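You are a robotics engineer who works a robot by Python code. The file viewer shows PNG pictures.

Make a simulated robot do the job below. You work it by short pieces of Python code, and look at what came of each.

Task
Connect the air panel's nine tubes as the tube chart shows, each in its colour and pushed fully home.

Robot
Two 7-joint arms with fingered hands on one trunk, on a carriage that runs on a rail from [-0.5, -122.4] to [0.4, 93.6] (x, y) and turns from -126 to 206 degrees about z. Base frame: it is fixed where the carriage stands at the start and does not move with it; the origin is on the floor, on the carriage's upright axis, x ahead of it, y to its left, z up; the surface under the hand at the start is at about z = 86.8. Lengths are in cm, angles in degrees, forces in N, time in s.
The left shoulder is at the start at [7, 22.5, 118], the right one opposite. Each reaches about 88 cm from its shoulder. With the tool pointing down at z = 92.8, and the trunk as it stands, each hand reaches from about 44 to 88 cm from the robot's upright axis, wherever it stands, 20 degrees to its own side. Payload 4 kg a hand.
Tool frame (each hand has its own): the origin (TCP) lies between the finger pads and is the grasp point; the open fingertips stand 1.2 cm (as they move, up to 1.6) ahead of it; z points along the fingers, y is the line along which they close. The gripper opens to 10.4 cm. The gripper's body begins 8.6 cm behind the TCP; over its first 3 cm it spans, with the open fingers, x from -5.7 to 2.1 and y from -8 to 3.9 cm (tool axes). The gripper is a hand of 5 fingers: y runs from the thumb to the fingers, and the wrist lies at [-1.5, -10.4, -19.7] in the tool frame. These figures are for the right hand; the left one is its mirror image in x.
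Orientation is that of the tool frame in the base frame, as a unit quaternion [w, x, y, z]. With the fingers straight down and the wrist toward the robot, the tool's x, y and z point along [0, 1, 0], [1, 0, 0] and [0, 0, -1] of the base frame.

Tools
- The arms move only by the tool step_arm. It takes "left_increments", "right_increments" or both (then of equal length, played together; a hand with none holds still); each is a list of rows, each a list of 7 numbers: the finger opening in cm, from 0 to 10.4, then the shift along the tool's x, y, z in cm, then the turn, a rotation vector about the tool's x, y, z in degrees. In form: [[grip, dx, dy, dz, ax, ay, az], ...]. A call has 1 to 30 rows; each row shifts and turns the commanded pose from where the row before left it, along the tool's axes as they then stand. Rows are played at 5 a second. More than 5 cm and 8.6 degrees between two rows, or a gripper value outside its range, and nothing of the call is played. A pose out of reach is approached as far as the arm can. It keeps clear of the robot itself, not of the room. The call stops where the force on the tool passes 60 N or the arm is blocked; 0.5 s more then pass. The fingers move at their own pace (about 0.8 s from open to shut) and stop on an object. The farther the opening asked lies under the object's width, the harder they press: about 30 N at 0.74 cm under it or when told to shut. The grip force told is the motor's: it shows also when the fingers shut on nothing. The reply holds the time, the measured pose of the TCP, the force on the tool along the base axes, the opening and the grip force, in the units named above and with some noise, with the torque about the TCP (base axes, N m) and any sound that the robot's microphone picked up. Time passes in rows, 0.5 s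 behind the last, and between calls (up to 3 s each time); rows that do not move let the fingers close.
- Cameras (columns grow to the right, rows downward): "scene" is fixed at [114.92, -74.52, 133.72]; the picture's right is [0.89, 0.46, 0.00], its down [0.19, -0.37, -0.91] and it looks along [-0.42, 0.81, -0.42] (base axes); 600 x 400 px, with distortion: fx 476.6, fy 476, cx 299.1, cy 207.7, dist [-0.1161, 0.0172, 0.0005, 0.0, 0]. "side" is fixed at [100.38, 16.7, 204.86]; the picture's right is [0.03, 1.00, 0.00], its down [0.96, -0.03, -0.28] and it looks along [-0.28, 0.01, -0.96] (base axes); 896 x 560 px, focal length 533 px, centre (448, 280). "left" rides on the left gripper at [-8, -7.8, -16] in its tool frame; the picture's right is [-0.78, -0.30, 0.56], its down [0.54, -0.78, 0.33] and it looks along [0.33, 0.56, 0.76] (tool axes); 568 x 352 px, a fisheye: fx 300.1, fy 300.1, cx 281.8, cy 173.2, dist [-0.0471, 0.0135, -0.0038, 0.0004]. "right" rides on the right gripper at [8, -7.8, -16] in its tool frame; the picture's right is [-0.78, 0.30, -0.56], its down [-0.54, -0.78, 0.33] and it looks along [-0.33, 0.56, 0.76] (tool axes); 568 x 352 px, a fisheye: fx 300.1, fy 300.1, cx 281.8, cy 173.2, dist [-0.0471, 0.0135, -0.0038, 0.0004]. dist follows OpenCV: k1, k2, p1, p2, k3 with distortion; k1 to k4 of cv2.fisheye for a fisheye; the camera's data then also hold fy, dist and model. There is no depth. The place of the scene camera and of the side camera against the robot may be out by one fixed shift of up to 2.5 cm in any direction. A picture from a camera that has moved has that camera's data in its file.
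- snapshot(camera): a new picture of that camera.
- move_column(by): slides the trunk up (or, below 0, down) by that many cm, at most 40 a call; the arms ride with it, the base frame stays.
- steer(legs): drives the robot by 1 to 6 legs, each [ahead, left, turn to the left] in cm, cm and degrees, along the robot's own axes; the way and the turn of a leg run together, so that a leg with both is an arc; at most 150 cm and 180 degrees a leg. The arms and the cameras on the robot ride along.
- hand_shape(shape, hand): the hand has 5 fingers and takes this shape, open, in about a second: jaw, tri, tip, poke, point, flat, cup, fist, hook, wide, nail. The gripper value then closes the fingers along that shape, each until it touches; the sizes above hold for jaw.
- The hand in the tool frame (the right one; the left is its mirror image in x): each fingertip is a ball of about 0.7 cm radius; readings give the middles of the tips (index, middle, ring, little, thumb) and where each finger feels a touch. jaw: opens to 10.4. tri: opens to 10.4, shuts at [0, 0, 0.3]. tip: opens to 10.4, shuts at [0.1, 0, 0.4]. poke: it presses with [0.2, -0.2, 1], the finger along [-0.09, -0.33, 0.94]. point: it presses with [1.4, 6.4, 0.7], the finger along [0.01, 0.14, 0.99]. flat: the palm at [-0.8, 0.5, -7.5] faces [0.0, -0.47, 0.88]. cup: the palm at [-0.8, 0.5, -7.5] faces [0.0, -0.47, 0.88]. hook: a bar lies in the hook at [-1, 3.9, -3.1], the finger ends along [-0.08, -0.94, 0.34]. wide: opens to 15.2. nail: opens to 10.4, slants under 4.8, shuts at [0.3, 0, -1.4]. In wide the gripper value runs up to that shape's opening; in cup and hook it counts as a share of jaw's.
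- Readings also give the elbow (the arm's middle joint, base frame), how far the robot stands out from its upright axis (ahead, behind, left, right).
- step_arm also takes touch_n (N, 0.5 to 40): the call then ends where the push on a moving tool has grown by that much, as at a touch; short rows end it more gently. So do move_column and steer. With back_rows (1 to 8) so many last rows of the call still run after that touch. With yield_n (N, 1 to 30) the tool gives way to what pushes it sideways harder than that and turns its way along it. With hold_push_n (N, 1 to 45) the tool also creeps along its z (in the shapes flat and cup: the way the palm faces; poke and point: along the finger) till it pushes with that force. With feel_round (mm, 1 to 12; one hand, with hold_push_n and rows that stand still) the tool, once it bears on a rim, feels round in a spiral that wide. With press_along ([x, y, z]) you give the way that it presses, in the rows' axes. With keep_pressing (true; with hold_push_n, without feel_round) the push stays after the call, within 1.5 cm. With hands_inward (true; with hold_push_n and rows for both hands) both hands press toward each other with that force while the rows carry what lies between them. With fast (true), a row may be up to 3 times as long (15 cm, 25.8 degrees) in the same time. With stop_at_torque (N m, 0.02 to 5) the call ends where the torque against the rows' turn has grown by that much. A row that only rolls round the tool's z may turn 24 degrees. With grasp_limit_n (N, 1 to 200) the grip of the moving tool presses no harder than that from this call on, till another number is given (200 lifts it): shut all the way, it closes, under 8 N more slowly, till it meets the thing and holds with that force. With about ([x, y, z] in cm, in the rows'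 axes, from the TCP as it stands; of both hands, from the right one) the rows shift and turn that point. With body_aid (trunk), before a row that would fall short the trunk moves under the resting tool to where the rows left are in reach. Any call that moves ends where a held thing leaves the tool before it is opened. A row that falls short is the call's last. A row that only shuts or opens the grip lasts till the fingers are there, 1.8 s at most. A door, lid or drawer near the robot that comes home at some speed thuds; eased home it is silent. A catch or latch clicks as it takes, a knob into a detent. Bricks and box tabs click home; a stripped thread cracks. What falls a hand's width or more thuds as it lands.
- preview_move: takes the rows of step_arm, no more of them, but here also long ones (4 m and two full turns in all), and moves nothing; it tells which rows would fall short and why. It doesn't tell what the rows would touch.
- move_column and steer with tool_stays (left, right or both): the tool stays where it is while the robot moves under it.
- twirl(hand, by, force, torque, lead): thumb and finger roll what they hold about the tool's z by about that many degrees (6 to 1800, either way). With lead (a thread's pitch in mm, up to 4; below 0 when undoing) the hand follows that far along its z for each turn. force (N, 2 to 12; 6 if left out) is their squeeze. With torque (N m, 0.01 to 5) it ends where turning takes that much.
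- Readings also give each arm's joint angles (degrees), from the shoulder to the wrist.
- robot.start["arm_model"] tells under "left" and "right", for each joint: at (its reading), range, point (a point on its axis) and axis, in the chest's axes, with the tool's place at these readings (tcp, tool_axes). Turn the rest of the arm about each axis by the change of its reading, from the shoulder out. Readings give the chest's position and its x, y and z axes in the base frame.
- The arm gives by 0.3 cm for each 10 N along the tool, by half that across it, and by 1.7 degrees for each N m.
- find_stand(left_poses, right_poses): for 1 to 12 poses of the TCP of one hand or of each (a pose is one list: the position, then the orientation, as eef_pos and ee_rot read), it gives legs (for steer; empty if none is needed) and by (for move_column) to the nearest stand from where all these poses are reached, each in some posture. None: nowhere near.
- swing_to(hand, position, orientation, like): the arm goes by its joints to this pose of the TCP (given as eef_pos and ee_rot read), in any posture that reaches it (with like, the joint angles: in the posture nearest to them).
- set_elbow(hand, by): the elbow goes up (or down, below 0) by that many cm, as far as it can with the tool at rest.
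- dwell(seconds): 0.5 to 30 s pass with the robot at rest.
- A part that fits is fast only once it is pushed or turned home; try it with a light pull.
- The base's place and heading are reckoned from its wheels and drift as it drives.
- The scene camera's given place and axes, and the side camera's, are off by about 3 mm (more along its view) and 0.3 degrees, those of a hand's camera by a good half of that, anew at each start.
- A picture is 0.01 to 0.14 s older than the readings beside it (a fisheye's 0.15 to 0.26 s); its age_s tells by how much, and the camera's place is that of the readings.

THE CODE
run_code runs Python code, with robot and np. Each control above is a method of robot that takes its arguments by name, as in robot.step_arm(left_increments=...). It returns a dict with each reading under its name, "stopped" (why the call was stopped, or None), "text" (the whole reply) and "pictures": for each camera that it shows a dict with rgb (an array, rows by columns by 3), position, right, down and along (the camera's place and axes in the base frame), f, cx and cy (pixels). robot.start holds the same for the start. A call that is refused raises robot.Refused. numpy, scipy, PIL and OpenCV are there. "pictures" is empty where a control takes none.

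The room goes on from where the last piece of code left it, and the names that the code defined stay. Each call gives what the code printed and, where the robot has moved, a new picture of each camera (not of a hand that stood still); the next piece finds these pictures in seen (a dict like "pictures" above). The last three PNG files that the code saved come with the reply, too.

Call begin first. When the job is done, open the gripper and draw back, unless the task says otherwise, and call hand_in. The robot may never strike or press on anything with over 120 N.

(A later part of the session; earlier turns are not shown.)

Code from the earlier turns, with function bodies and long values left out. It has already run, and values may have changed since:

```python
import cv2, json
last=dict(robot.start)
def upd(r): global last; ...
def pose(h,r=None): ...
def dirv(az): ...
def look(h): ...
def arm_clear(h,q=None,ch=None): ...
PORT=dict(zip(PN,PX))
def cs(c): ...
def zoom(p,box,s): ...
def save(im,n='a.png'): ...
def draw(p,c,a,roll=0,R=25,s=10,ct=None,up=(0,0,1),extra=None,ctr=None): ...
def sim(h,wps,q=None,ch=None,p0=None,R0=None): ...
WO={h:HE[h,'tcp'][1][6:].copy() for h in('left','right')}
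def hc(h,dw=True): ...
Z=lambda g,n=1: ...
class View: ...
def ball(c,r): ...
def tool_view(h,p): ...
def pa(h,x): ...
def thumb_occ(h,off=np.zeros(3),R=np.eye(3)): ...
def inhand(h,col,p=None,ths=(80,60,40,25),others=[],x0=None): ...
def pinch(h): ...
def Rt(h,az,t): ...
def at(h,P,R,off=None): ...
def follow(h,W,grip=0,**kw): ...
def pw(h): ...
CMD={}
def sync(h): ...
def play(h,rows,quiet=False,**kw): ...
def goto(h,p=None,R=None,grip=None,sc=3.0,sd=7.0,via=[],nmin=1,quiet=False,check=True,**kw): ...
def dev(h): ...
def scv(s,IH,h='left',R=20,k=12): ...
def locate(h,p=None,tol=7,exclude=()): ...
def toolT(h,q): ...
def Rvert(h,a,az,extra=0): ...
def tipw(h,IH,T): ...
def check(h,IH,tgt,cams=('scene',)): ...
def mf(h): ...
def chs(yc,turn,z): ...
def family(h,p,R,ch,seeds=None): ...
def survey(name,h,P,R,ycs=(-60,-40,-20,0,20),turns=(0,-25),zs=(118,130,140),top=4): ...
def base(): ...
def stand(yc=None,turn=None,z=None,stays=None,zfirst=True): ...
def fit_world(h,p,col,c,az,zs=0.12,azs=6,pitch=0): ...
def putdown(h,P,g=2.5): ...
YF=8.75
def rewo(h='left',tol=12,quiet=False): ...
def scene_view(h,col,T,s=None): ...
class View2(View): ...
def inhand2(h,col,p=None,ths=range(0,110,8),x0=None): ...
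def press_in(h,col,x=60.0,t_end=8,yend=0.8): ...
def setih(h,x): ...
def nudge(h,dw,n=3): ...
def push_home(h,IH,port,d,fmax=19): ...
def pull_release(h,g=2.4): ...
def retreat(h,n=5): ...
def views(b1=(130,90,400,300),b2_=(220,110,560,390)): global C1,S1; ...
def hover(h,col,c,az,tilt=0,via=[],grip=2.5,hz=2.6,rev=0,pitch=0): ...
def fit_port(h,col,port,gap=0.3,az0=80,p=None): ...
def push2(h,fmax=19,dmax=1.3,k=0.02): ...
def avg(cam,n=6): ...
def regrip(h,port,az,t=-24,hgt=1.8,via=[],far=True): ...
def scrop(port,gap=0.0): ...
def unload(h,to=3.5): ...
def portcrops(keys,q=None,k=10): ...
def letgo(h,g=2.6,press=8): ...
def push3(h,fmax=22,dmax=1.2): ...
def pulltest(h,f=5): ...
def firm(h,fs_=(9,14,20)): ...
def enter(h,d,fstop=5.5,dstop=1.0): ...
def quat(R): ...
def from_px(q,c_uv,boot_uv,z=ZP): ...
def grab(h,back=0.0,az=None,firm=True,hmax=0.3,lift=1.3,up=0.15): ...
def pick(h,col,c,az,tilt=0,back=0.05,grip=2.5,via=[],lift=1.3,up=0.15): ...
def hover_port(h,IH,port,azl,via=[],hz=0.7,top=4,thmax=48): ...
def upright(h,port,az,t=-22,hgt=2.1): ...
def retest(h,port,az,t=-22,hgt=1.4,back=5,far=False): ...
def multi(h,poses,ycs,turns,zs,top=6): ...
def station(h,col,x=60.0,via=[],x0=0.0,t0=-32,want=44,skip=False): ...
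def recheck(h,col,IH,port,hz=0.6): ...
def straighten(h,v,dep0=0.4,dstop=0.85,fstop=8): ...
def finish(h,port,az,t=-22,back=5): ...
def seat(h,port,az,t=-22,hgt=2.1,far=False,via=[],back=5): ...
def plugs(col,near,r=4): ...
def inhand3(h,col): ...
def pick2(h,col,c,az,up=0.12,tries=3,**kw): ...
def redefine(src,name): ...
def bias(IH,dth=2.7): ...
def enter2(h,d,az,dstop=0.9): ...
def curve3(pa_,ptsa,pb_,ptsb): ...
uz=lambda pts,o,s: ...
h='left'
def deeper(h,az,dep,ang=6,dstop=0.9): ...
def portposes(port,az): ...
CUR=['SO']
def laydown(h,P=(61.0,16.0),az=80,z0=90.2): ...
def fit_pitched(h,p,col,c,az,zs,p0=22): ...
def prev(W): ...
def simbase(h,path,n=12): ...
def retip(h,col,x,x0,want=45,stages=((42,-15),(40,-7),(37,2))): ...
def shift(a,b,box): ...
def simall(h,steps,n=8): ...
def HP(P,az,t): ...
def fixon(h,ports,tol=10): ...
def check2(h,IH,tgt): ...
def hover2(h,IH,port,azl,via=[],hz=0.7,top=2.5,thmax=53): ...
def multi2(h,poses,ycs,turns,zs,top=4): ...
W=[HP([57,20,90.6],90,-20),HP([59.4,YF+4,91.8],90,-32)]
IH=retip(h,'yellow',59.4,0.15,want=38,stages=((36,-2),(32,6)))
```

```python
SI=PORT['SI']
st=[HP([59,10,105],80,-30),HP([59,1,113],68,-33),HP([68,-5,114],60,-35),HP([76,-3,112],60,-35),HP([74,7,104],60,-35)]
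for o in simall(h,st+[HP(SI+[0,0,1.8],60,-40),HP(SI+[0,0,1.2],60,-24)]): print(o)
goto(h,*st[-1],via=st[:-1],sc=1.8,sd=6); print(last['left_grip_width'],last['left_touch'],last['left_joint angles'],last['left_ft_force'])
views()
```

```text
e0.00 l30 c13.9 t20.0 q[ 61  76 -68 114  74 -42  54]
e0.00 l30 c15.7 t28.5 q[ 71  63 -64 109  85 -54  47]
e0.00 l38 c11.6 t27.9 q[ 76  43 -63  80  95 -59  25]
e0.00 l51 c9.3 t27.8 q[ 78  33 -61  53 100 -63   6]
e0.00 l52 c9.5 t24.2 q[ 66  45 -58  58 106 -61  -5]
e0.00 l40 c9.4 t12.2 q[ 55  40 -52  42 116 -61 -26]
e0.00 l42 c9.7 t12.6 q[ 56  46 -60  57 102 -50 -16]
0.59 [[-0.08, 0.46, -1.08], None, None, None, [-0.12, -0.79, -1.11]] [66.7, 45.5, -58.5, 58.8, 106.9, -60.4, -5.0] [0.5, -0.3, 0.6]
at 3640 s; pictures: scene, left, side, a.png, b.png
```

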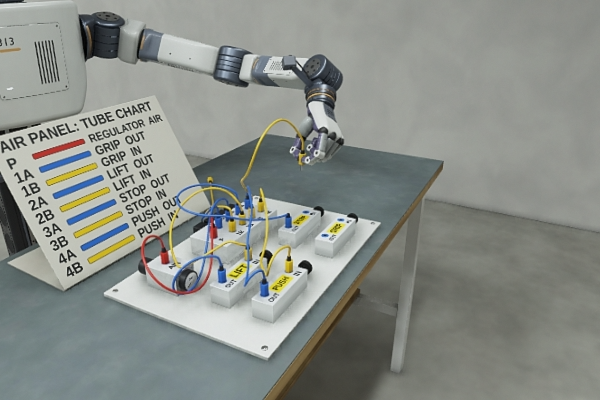

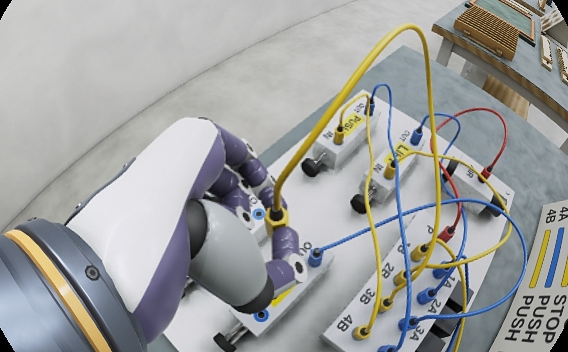

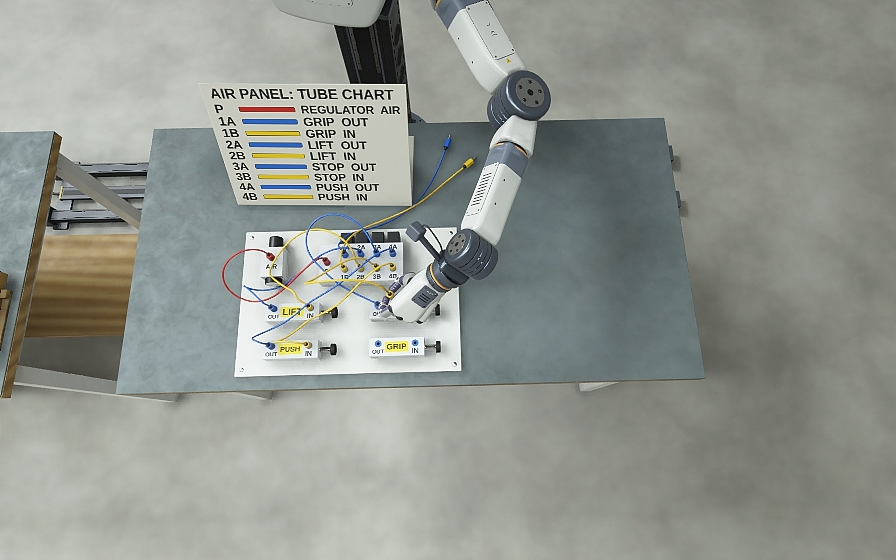

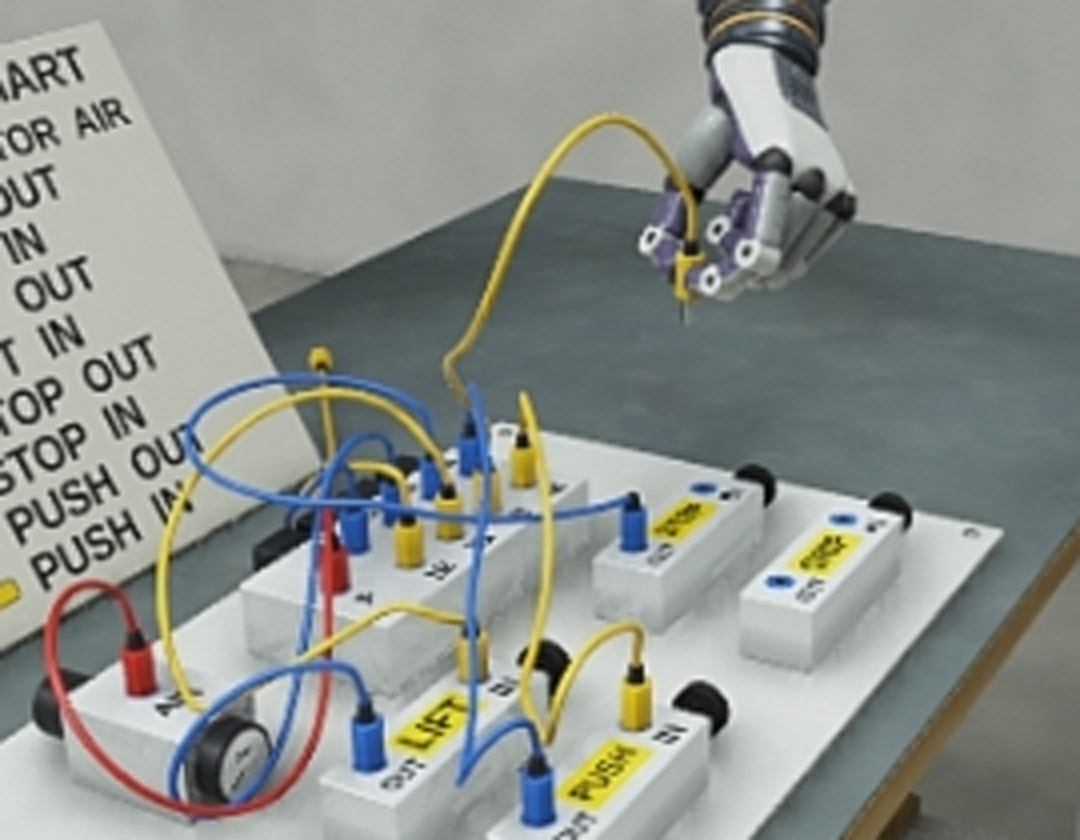

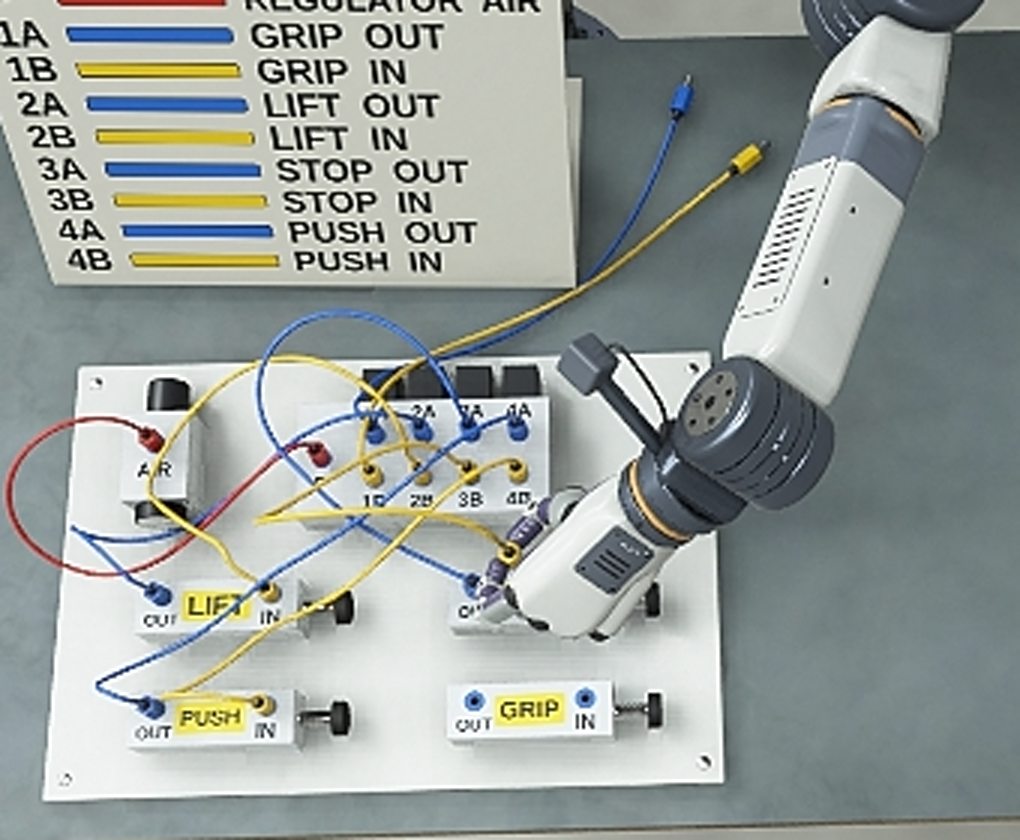

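```python
goto(h,*HP(SI+[0,0,6.5]+dirv(60)*4.2+dirv(150)*1.0,60,-36),sc=1.2,touch_n=3)
IH=inhand2(h,'yellow',ths=range(20,60,5)); print(IH['x'],last['left_grip_width'])
r=fixon(h,['SI','GO','GI']); print(WO[h])
save(np.hstack([zoom(look(h),(230,160,370,280),4),cv2.resize(IH['img'],(480,480)),cv2.resize(scv(avg('scene',3),IH,R=16,k=16),(480,480))]))
```

```text
[  0.15   0.13   0.19  34.52   1.83 -10.71] 0.59
fixon ['SI', 'GO'] d [0.   0.11 0.07] res [-0.   -0.02  0.    0.04]
[-0.05  0.14 -0.43]
at 3647 s; pictures: scene, left, side, a.png
```

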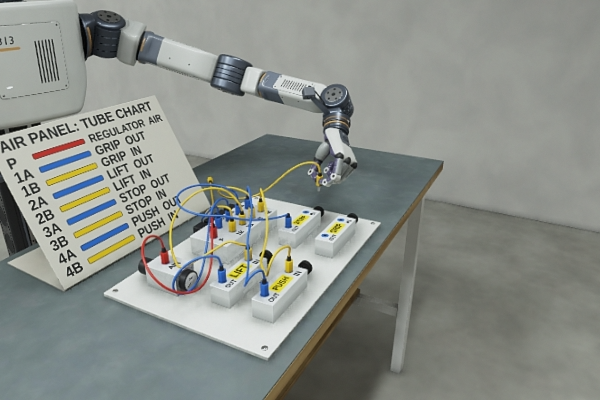

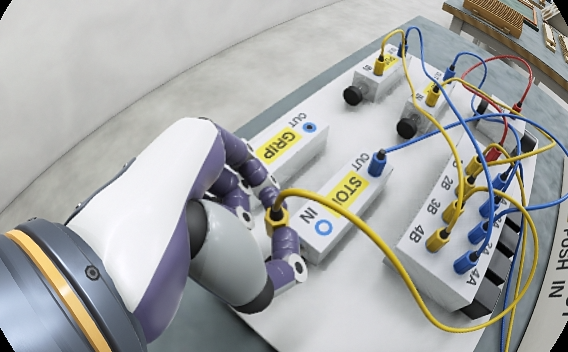

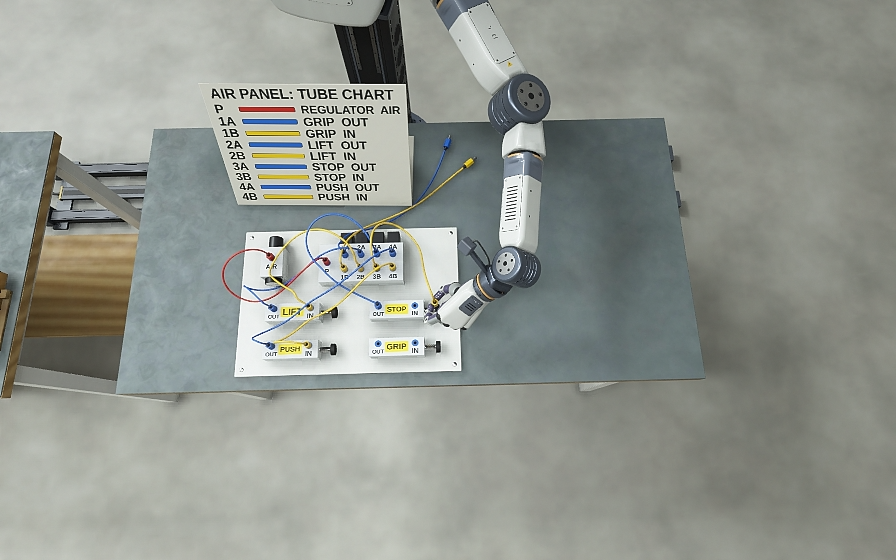

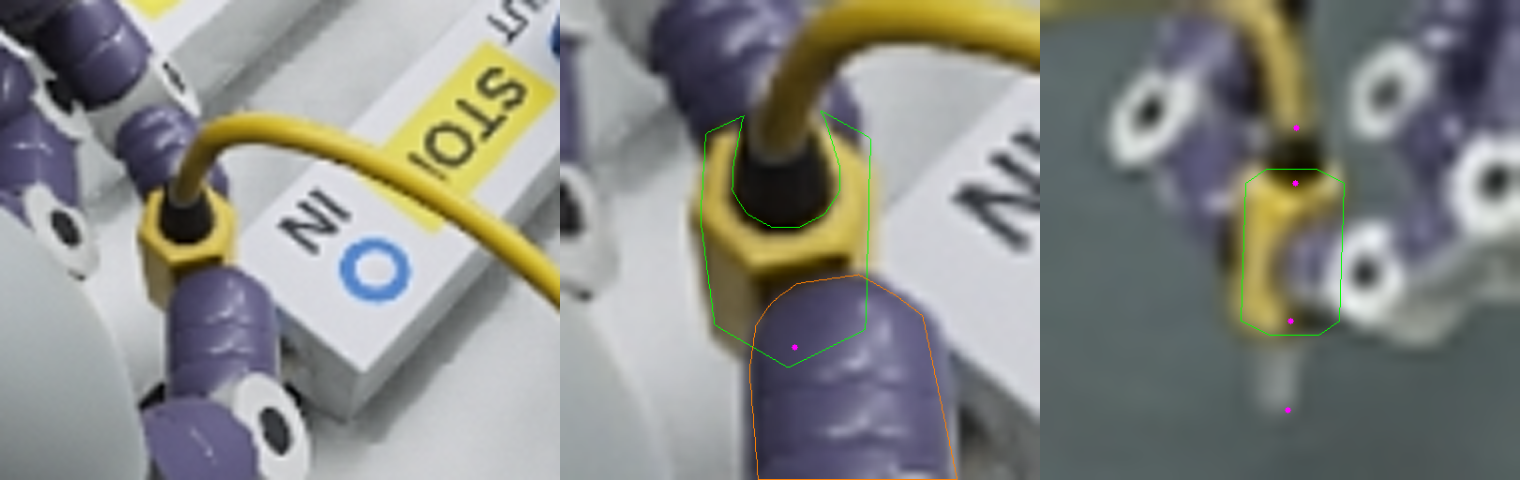

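```python
WO[h]=WO[h]+r[0]; x=IH['x'].copy(); x[4]-=4; IH=setih(h,x)
d,im=hover2(h,IH,'SI',60); save(im)
```

```text
tilt 34.6 {'err': 0.0, 'lim': 47, 'chart': 10.3, 'table': 12.4, 'q': array([ 54.,  43., -54.,  49., 113., -55., -25.])}
 d [-0.03  0.14  0.54] [0.5, 0.0, -0.7] 0.61 (10.8, 14.4)
at 3651 s; pictures: scene, left, side, a.png
```

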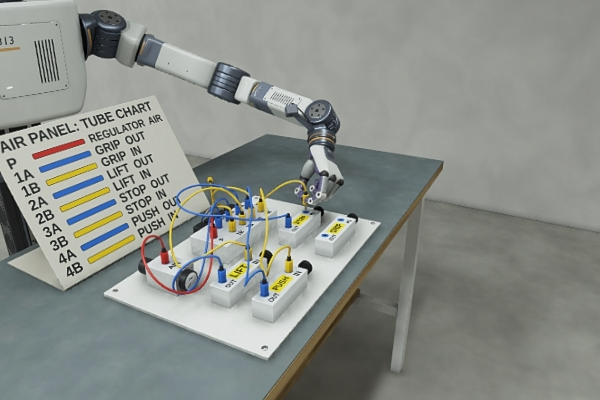

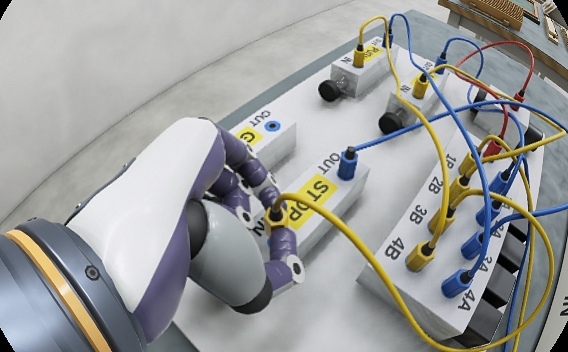

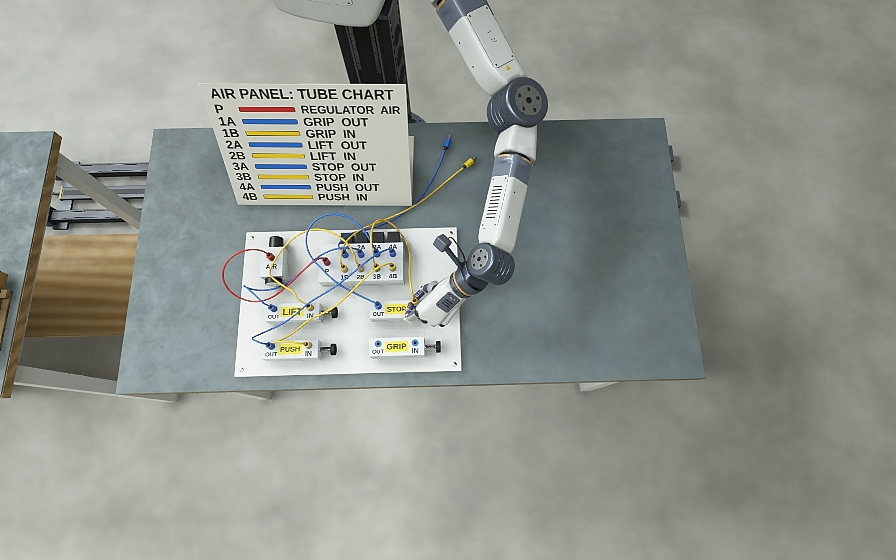

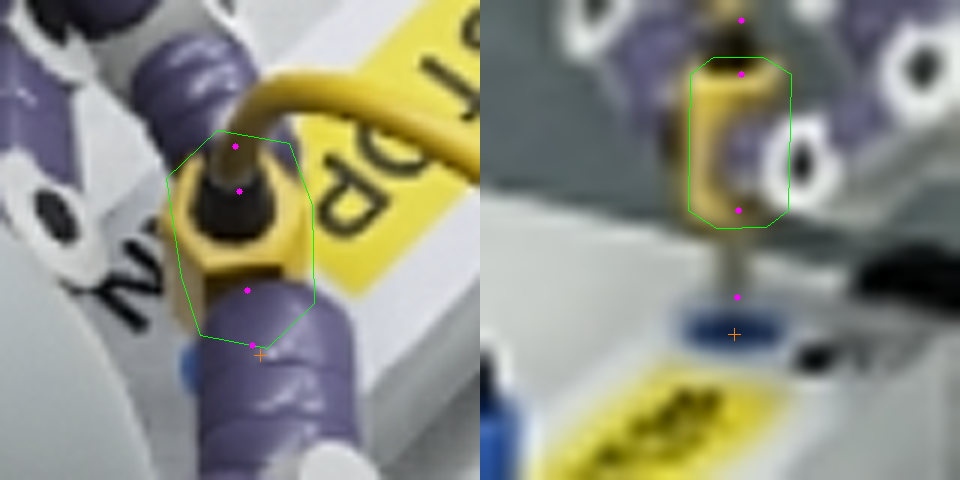

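```python
goto(h,CMD[h][0]+[0.07,-0.14,0.1],sc=0.3); d,im=check2(h,IH,SI); print(d); save(im,'b.png')
why,dep=enter2(h,d,60)
save(np.hstack([scrop('SI'),zoom(look(h),(235,170,325,280),4)]))
```

```text
[-0.06 -0.15  0.77]
 enter -0.17:-0.1/0.3 0.08:0.4/0.3 0.11:3.0/0.5 0.33:2.2/-0.2 0.37:3.8/-0.2 0.44:3.6/-0.1 0.75:3.4/-0.2 0.80:4.7/0.1 0.86:6.2/-0.1 0.87:7.4/-1.0 in w 0.69 tq 0.04 moved [ 0.08 -0.01] [0, 4]
at 3663 s; pictures: scene, left, side, b.png, a.png
```

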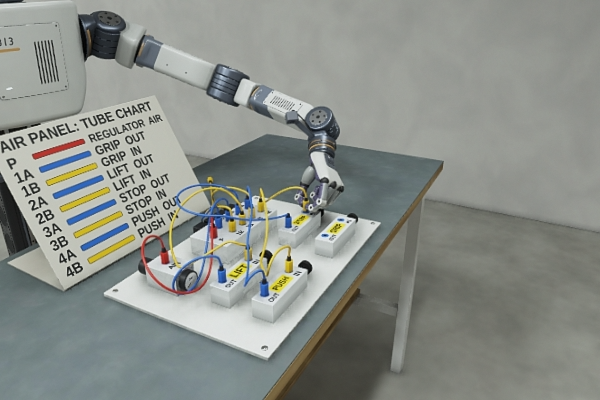

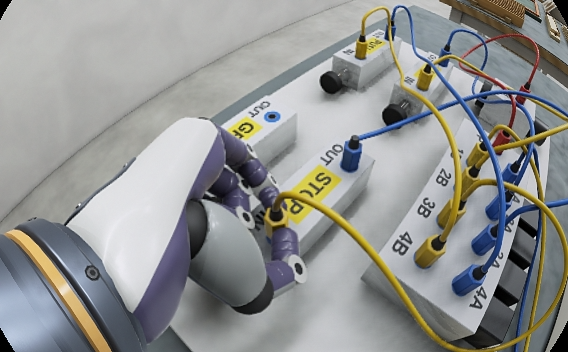

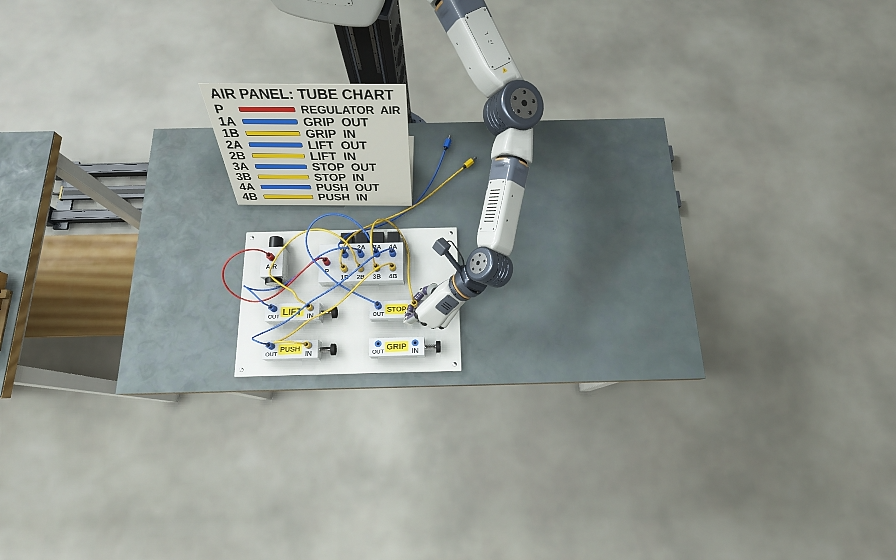

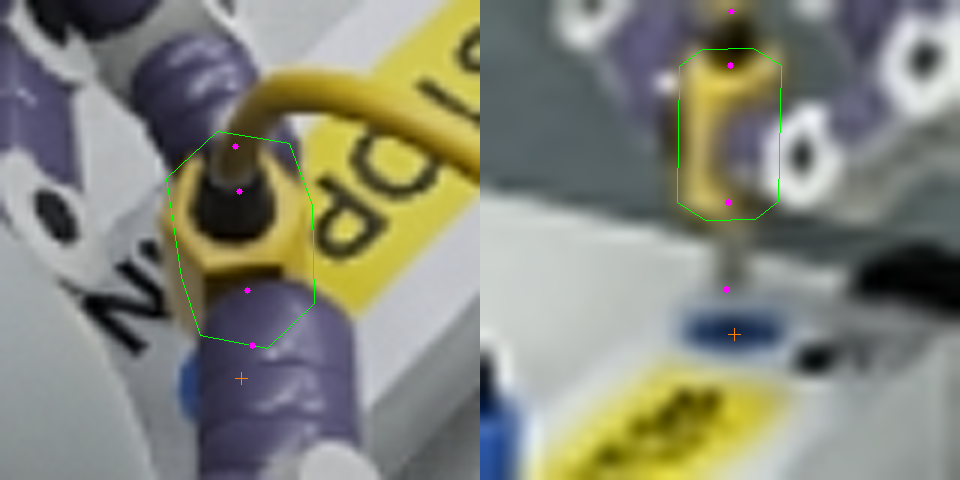

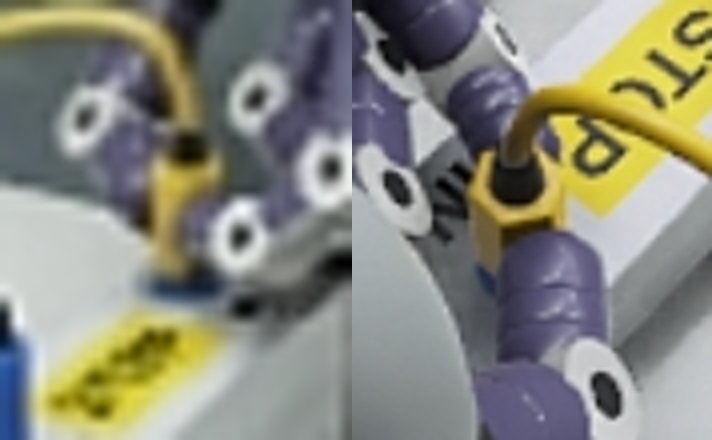

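```python
import inspect
h='left'
ims=upright(h,'SI',60,t=-24,hgt=2.0)
save(np.hstack(ims+[scrop('SI')]))
```

```text
upright [-0.06  0.21 -0.52] None
at 3670 s; pictures: scene, left, side, a.png
```

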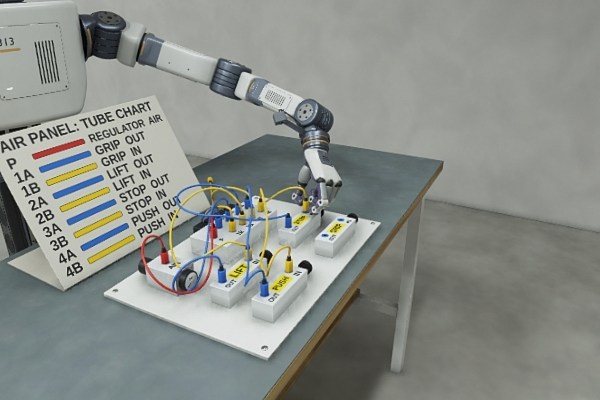

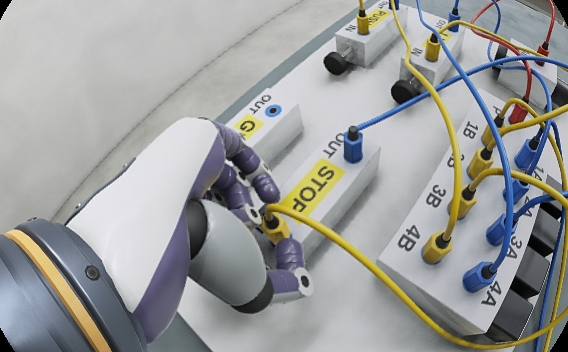

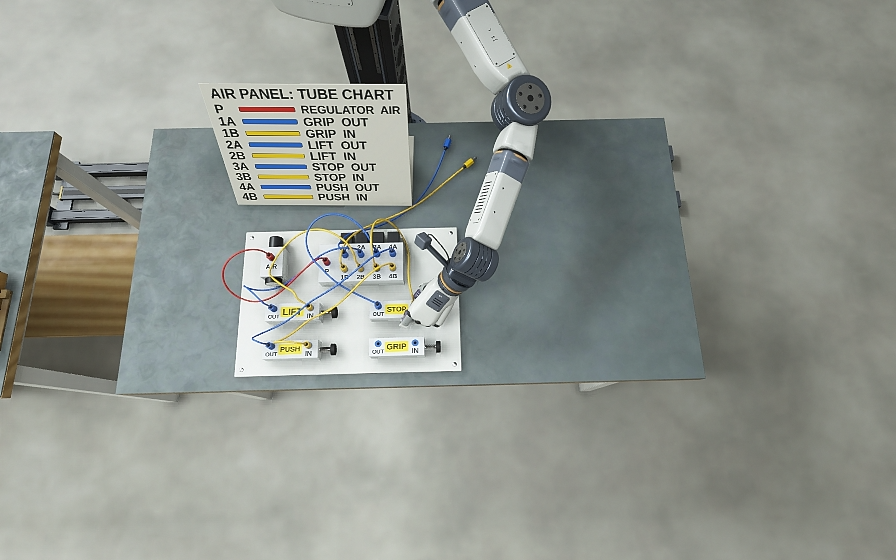

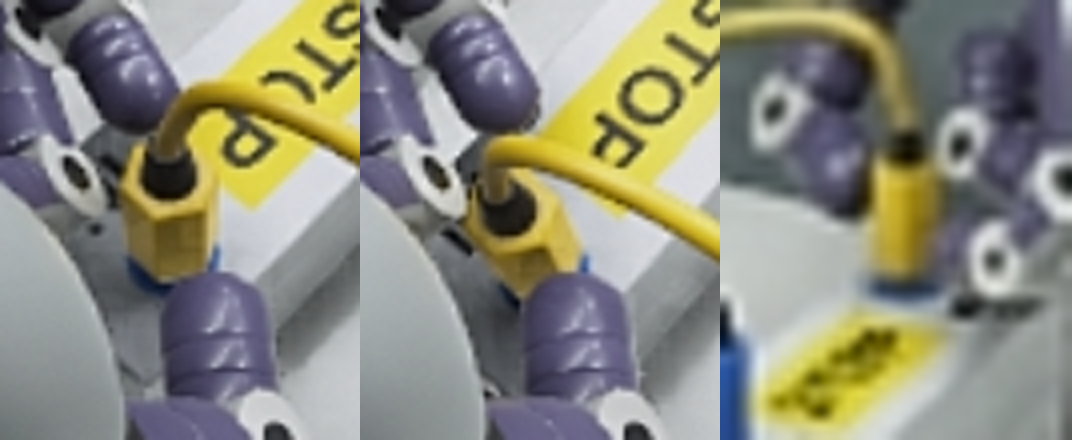

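```python
WO[h]=np.array([-0.05,0.18,-0.39])
ok=seat(h,'SI',60,t=-24,hgt=2.0); print(ok)
```

```text
rewo: only 1
 shut [0.19 0.11 0.19] 0.82 [[-0.22, 0.43, -1.16], None, None, None, [-0.35, -0.99, -1.48]]
 firm ['9N w0.68 F[0.3 0.5 0.8]', '14N w0.57 F[ 0.9 -0.1  1.6]', '20N w0.57 F[ 1.  -0.8  1.9]'] [[0.1, 0.38, -0.76], None, None, None, [-0.02, -0.86, -0.99]]
  >> ['heard: snap']
 push 0.01:6/1 0.03:8/1 0.06:11/2 0.51:9/1* 0.57:10/1 0.59:13/2 0.62:17/1 0.69:19/1 0.72:21/1 0.99:23/3 force w 0.78
rewo: only 1
 shut [-0.88  2.04  2.07] 0.73 [[-0.08, 0.43, -1.05], None, None, None, [-0.2, -0.89, -1.33]]
 firm ['9N w0.72 F[-0.7  1.2  2.5]', '14N w0.33 F[-5.   1.6  1.4]', '20N w0.12 F[-4.4 -5.4  3.2]']
SI pinch slipped, no test
None
at 3712 s; pictures: scene, side, b.png, a.png
```

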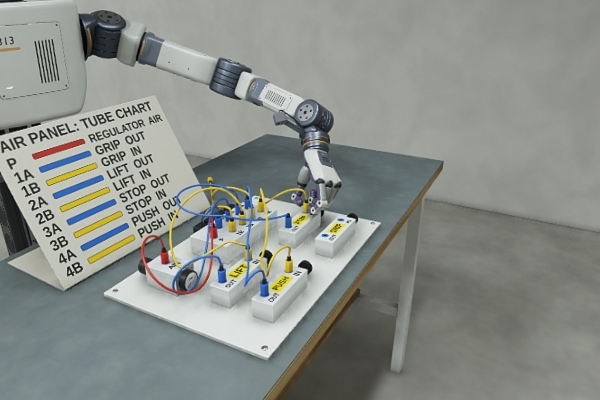

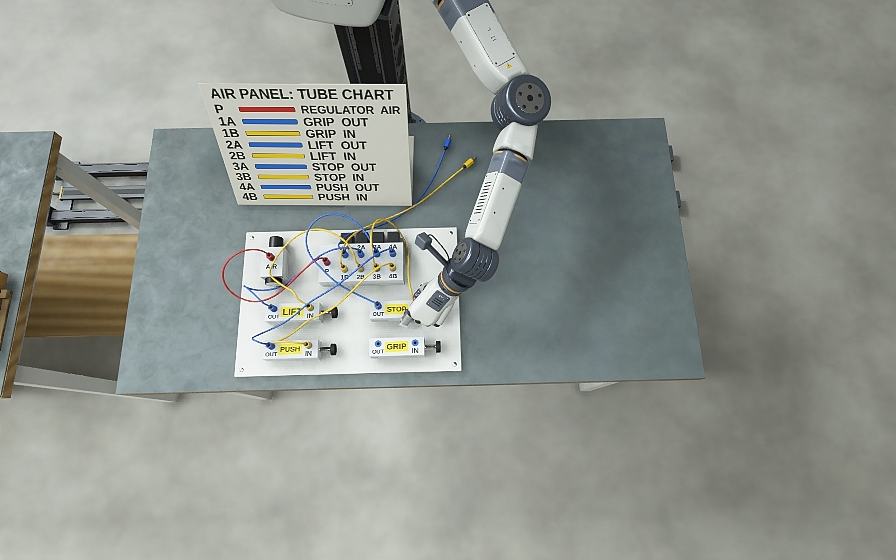

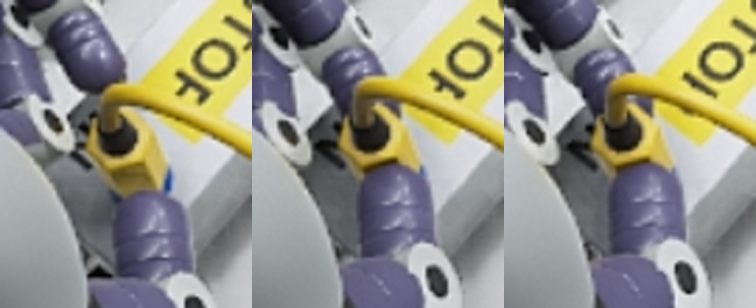

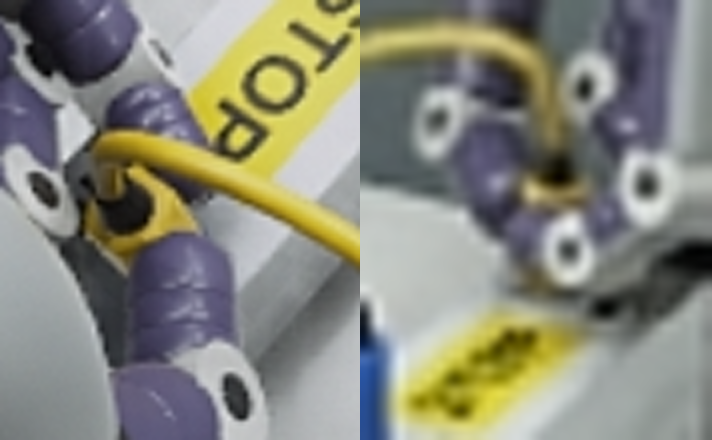

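```python
WO[h]=WO[h]-0.17*dirv(60)
print(WO[h])
ok=retest(h,'SI',60,t=-24,hgt=1.6); print(ok)
```

```text
[-0.14  0.03 -0.39]
rewo: only 1
 shut [-0.6   0.93  0.5 ] 0.78 [[-0.24, 0.55, -1.15], None, None, None, [-0.4, -0.81, -1.46]]
 firm ['9N w0.77 F[-0.6  0.5  0.4]', '14N w0.62 F[-1.6  2.6  0.1]', '20N w0.58 F[ 2.4 -1.   0.8]'] [[-0.54, 0.39, -0.91], None, None, None, [-0.55, -0.91, -1.34]]
 pull 0.05:-1.1 0.08:-2.0 0.34:-2.3 0.37:-5.8 w 0.5
SI FAST
 retreat [0.5, 0.2, -0.9] None
True
at 3743 s; pictures: scene, left, side, a.png
```

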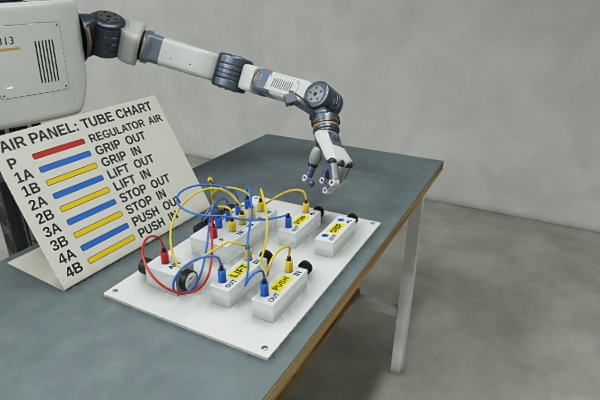

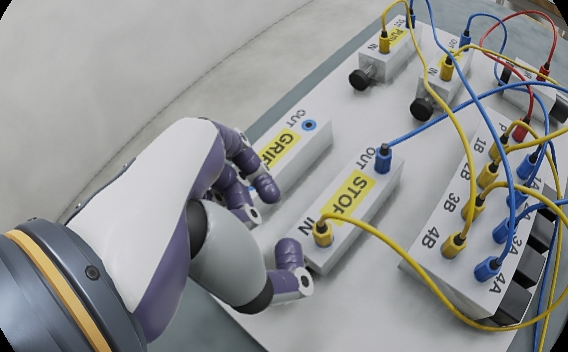

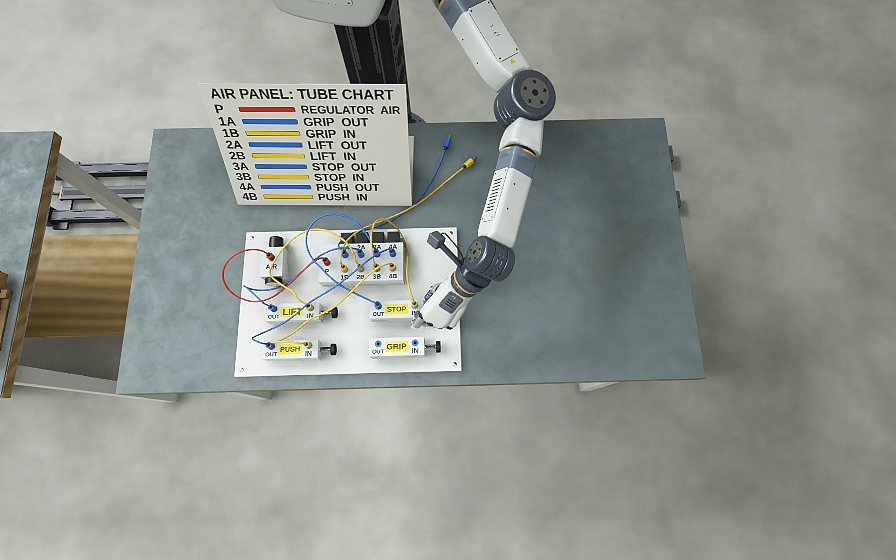

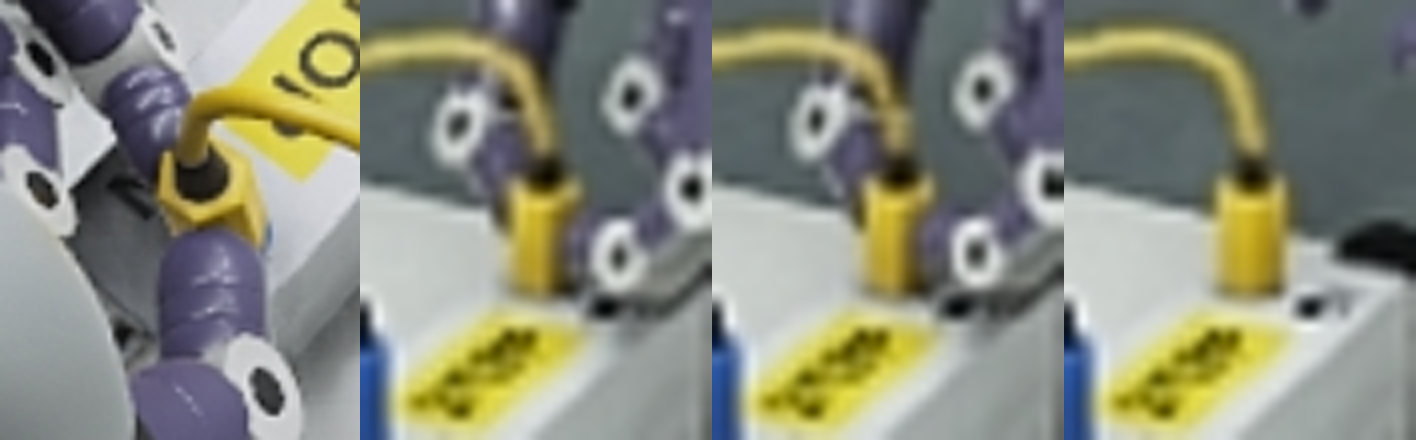

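```python
WO[h]=np.array([-0.05,0.15,-0.39]); sync(h)
p,R=CMD[h]; r=goto(h,p+[1,3,7],R,sc=1,touch_n=3); print(r['stopped'],pose(h)[0])
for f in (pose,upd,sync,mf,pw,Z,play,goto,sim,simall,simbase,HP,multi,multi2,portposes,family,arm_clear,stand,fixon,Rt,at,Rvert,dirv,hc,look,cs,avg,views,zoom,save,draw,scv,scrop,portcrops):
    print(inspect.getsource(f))
```

```text
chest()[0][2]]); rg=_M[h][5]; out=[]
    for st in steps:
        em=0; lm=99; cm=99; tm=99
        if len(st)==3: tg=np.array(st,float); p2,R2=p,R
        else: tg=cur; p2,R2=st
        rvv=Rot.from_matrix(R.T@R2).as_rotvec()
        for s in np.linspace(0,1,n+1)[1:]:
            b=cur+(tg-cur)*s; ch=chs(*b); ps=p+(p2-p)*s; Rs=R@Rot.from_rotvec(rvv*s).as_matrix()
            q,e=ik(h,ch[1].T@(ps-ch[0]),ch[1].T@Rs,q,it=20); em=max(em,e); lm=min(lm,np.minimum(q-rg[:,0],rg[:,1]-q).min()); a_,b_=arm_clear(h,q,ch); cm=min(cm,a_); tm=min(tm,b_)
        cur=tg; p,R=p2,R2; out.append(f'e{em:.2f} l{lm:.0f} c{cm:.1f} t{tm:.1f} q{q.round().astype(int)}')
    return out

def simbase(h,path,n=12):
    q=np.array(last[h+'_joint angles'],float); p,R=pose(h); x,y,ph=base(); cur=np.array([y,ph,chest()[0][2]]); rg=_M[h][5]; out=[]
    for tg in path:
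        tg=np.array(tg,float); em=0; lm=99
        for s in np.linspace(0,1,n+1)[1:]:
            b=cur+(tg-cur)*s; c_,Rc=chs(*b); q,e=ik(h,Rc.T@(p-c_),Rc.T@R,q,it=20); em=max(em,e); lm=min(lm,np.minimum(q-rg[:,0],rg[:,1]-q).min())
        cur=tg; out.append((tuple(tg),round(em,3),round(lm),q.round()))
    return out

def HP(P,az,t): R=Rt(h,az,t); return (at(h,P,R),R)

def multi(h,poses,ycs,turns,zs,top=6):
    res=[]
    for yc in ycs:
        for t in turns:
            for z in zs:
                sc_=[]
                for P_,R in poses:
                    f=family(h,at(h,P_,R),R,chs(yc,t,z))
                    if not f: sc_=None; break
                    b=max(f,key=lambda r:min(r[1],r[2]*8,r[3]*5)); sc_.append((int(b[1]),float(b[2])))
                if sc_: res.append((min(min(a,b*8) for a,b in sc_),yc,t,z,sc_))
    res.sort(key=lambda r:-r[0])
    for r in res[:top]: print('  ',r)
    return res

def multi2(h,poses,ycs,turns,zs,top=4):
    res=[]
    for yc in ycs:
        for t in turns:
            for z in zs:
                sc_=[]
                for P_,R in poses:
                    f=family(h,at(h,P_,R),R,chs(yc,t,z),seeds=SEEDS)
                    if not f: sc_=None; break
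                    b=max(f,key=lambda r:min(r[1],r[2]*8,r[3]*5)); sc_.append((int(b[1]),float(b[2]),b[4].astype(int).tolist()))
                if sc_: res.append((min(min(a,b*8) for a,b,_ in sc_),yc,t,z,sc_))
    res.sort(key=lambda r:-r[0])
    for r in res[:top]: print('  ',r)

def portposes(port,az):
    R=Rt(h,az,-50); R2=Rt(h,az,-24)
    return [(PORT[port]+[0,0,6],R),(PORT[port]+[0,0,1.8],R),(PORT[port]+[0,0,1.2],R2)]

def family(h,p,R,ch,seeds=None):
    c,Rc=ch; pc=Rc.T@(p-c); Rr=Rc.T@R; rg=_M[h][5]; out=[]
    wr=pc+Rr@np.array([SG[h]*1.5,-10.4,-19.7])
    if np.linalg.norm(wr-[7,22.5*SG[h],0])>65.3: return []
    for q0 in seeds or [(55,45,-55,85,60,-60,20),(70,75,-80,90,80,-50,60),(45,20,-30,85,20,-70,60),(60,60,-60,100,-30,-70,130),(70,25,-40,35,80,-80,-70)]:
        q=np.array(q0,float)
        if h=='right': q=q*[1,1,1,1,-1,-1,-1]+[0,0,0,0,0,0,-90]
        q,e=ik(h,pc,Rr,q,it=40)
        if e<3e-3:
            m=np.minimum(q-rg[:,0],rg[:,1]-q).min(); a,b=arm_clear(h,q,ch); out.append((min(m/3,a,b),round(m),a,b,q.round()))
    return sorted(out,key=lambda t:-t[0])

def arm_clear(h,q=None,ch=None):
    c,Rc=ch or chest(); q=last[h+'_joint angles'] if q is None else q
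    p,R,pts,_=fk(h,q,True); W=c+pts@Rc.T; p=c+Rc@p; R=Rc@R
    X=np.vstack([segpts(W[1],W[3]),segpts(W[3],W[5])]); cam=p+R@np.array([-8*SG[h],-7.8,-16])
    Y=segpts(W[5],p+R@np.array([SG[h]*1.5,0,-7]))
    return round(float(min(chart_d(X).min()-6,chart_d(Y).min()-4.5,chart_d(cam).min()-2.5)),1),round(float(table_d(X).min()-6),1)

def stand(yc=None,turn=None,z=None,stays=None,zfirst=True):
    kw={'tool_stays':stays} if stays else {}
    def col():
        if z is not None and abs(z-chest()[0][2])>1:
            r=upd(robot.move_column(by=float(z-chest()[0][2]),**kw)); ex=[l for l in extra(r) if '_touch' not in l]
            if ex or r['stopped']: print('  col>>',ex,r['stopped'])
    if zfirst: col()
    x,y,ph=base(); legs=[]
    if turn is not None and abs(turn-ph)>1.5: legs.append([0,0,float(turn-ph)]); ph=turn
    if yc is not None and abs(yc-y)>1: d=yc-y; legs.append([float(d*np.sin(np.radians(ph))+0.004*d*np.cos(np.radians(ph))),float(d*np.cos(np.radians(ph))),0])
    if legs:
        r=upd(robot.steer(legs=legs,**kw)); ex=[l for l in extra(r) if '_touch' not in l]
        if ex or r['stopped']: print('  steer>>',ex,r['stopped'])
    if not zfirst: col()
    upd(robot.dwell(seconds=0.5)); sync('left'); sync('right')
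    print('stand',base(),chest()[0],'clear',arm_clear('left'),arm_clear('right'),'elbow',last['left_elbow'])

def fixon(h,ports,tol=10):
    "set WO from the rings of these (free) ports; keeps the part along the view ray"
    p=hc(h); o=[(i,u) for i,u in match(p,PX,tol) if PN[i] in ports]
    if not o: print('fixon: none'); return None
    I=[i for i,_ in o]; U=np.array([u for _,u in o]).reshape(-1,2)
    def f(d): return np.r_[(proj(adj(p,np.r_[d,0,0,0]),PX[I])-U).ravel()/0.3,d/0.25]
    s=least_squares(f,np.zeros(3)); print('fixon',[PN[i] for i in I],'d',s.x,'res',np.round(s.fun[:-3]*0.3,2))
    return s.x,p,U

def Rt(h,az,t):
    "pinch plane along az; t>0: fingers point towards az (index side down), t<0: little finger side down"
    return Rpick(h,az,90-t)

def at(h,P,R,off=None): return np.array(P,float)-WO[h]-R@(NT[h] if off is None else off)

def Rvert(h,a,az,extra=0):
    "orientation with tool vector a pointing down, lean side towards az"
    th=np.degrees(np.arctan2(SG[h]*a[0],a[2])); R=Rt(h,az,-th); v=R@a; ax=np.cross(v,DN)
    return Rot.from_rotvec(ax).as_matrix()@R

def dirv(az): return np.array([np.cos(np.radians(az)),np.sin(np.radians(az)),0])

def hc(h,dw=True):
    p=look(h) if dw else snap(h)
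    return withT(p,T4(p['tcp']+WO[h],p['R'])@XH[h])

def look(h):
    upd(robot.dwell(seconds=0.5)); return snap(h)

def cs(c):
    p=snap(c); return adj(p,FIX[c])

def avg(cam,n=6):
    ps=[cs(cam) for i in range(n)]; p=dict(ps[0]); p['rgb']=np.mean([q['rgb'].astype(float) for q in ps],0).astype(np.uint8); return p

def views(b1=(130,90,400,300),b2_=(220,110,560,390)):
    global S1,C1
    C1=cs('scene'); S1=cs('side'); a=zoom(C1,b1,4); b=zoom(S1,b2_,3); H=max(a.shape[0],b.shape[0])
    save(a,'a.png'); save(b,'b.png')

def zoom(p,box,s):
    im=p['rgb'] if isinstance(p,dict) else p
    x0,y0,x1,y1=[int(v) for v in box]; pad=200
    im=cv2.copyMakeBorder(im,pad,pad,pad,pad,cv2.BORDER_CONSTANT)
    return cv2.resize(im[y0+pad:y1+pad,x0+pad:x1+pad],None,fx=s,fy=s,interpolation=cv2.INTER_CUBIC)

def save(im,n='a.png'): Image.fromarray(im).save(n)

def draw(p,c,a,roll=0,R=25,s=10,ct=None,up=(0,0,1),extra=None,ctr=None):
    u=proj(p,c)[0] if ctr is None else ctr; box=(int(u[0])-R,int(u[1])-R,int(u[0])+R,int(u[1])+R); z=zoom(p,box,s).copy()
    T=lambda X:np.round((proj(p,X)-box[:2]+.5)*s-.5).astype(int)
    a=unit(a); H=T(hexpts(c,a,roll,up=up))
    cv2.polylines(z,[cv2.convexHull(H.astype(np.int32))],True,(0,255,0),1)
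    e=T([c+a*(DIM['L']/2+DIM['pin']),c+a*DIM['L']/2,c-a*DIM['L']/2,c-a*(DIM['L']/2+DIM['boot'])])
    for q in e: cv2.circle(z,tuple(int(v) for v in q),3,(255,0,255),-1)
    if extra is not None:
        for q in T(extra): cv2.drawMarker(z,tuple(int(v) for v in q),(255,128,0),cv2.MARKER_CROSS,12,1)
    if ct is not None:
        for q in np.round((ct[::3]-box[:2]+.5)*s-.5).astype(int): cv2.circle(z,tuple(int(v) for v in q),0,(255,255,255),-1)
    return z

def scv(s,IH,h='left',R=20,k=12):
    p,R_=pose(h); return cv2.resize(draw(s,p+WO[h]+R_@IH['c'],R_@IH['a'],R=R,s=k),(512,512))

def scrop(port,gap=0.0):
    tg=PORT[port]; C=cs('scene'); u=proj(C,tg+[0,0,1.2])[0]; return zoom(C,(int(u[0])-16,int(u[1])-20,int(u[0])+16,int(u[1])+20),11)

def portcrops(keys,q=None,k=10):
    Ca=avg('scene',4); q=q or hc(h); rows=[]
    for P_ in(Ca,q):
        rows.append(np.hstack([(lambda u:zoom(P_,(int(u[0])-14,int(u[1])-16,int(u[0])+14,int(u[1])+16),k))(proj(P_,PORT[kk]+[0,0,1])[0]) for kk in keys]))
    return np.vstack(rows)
at 3747 s; pictures: scene, left, side
```

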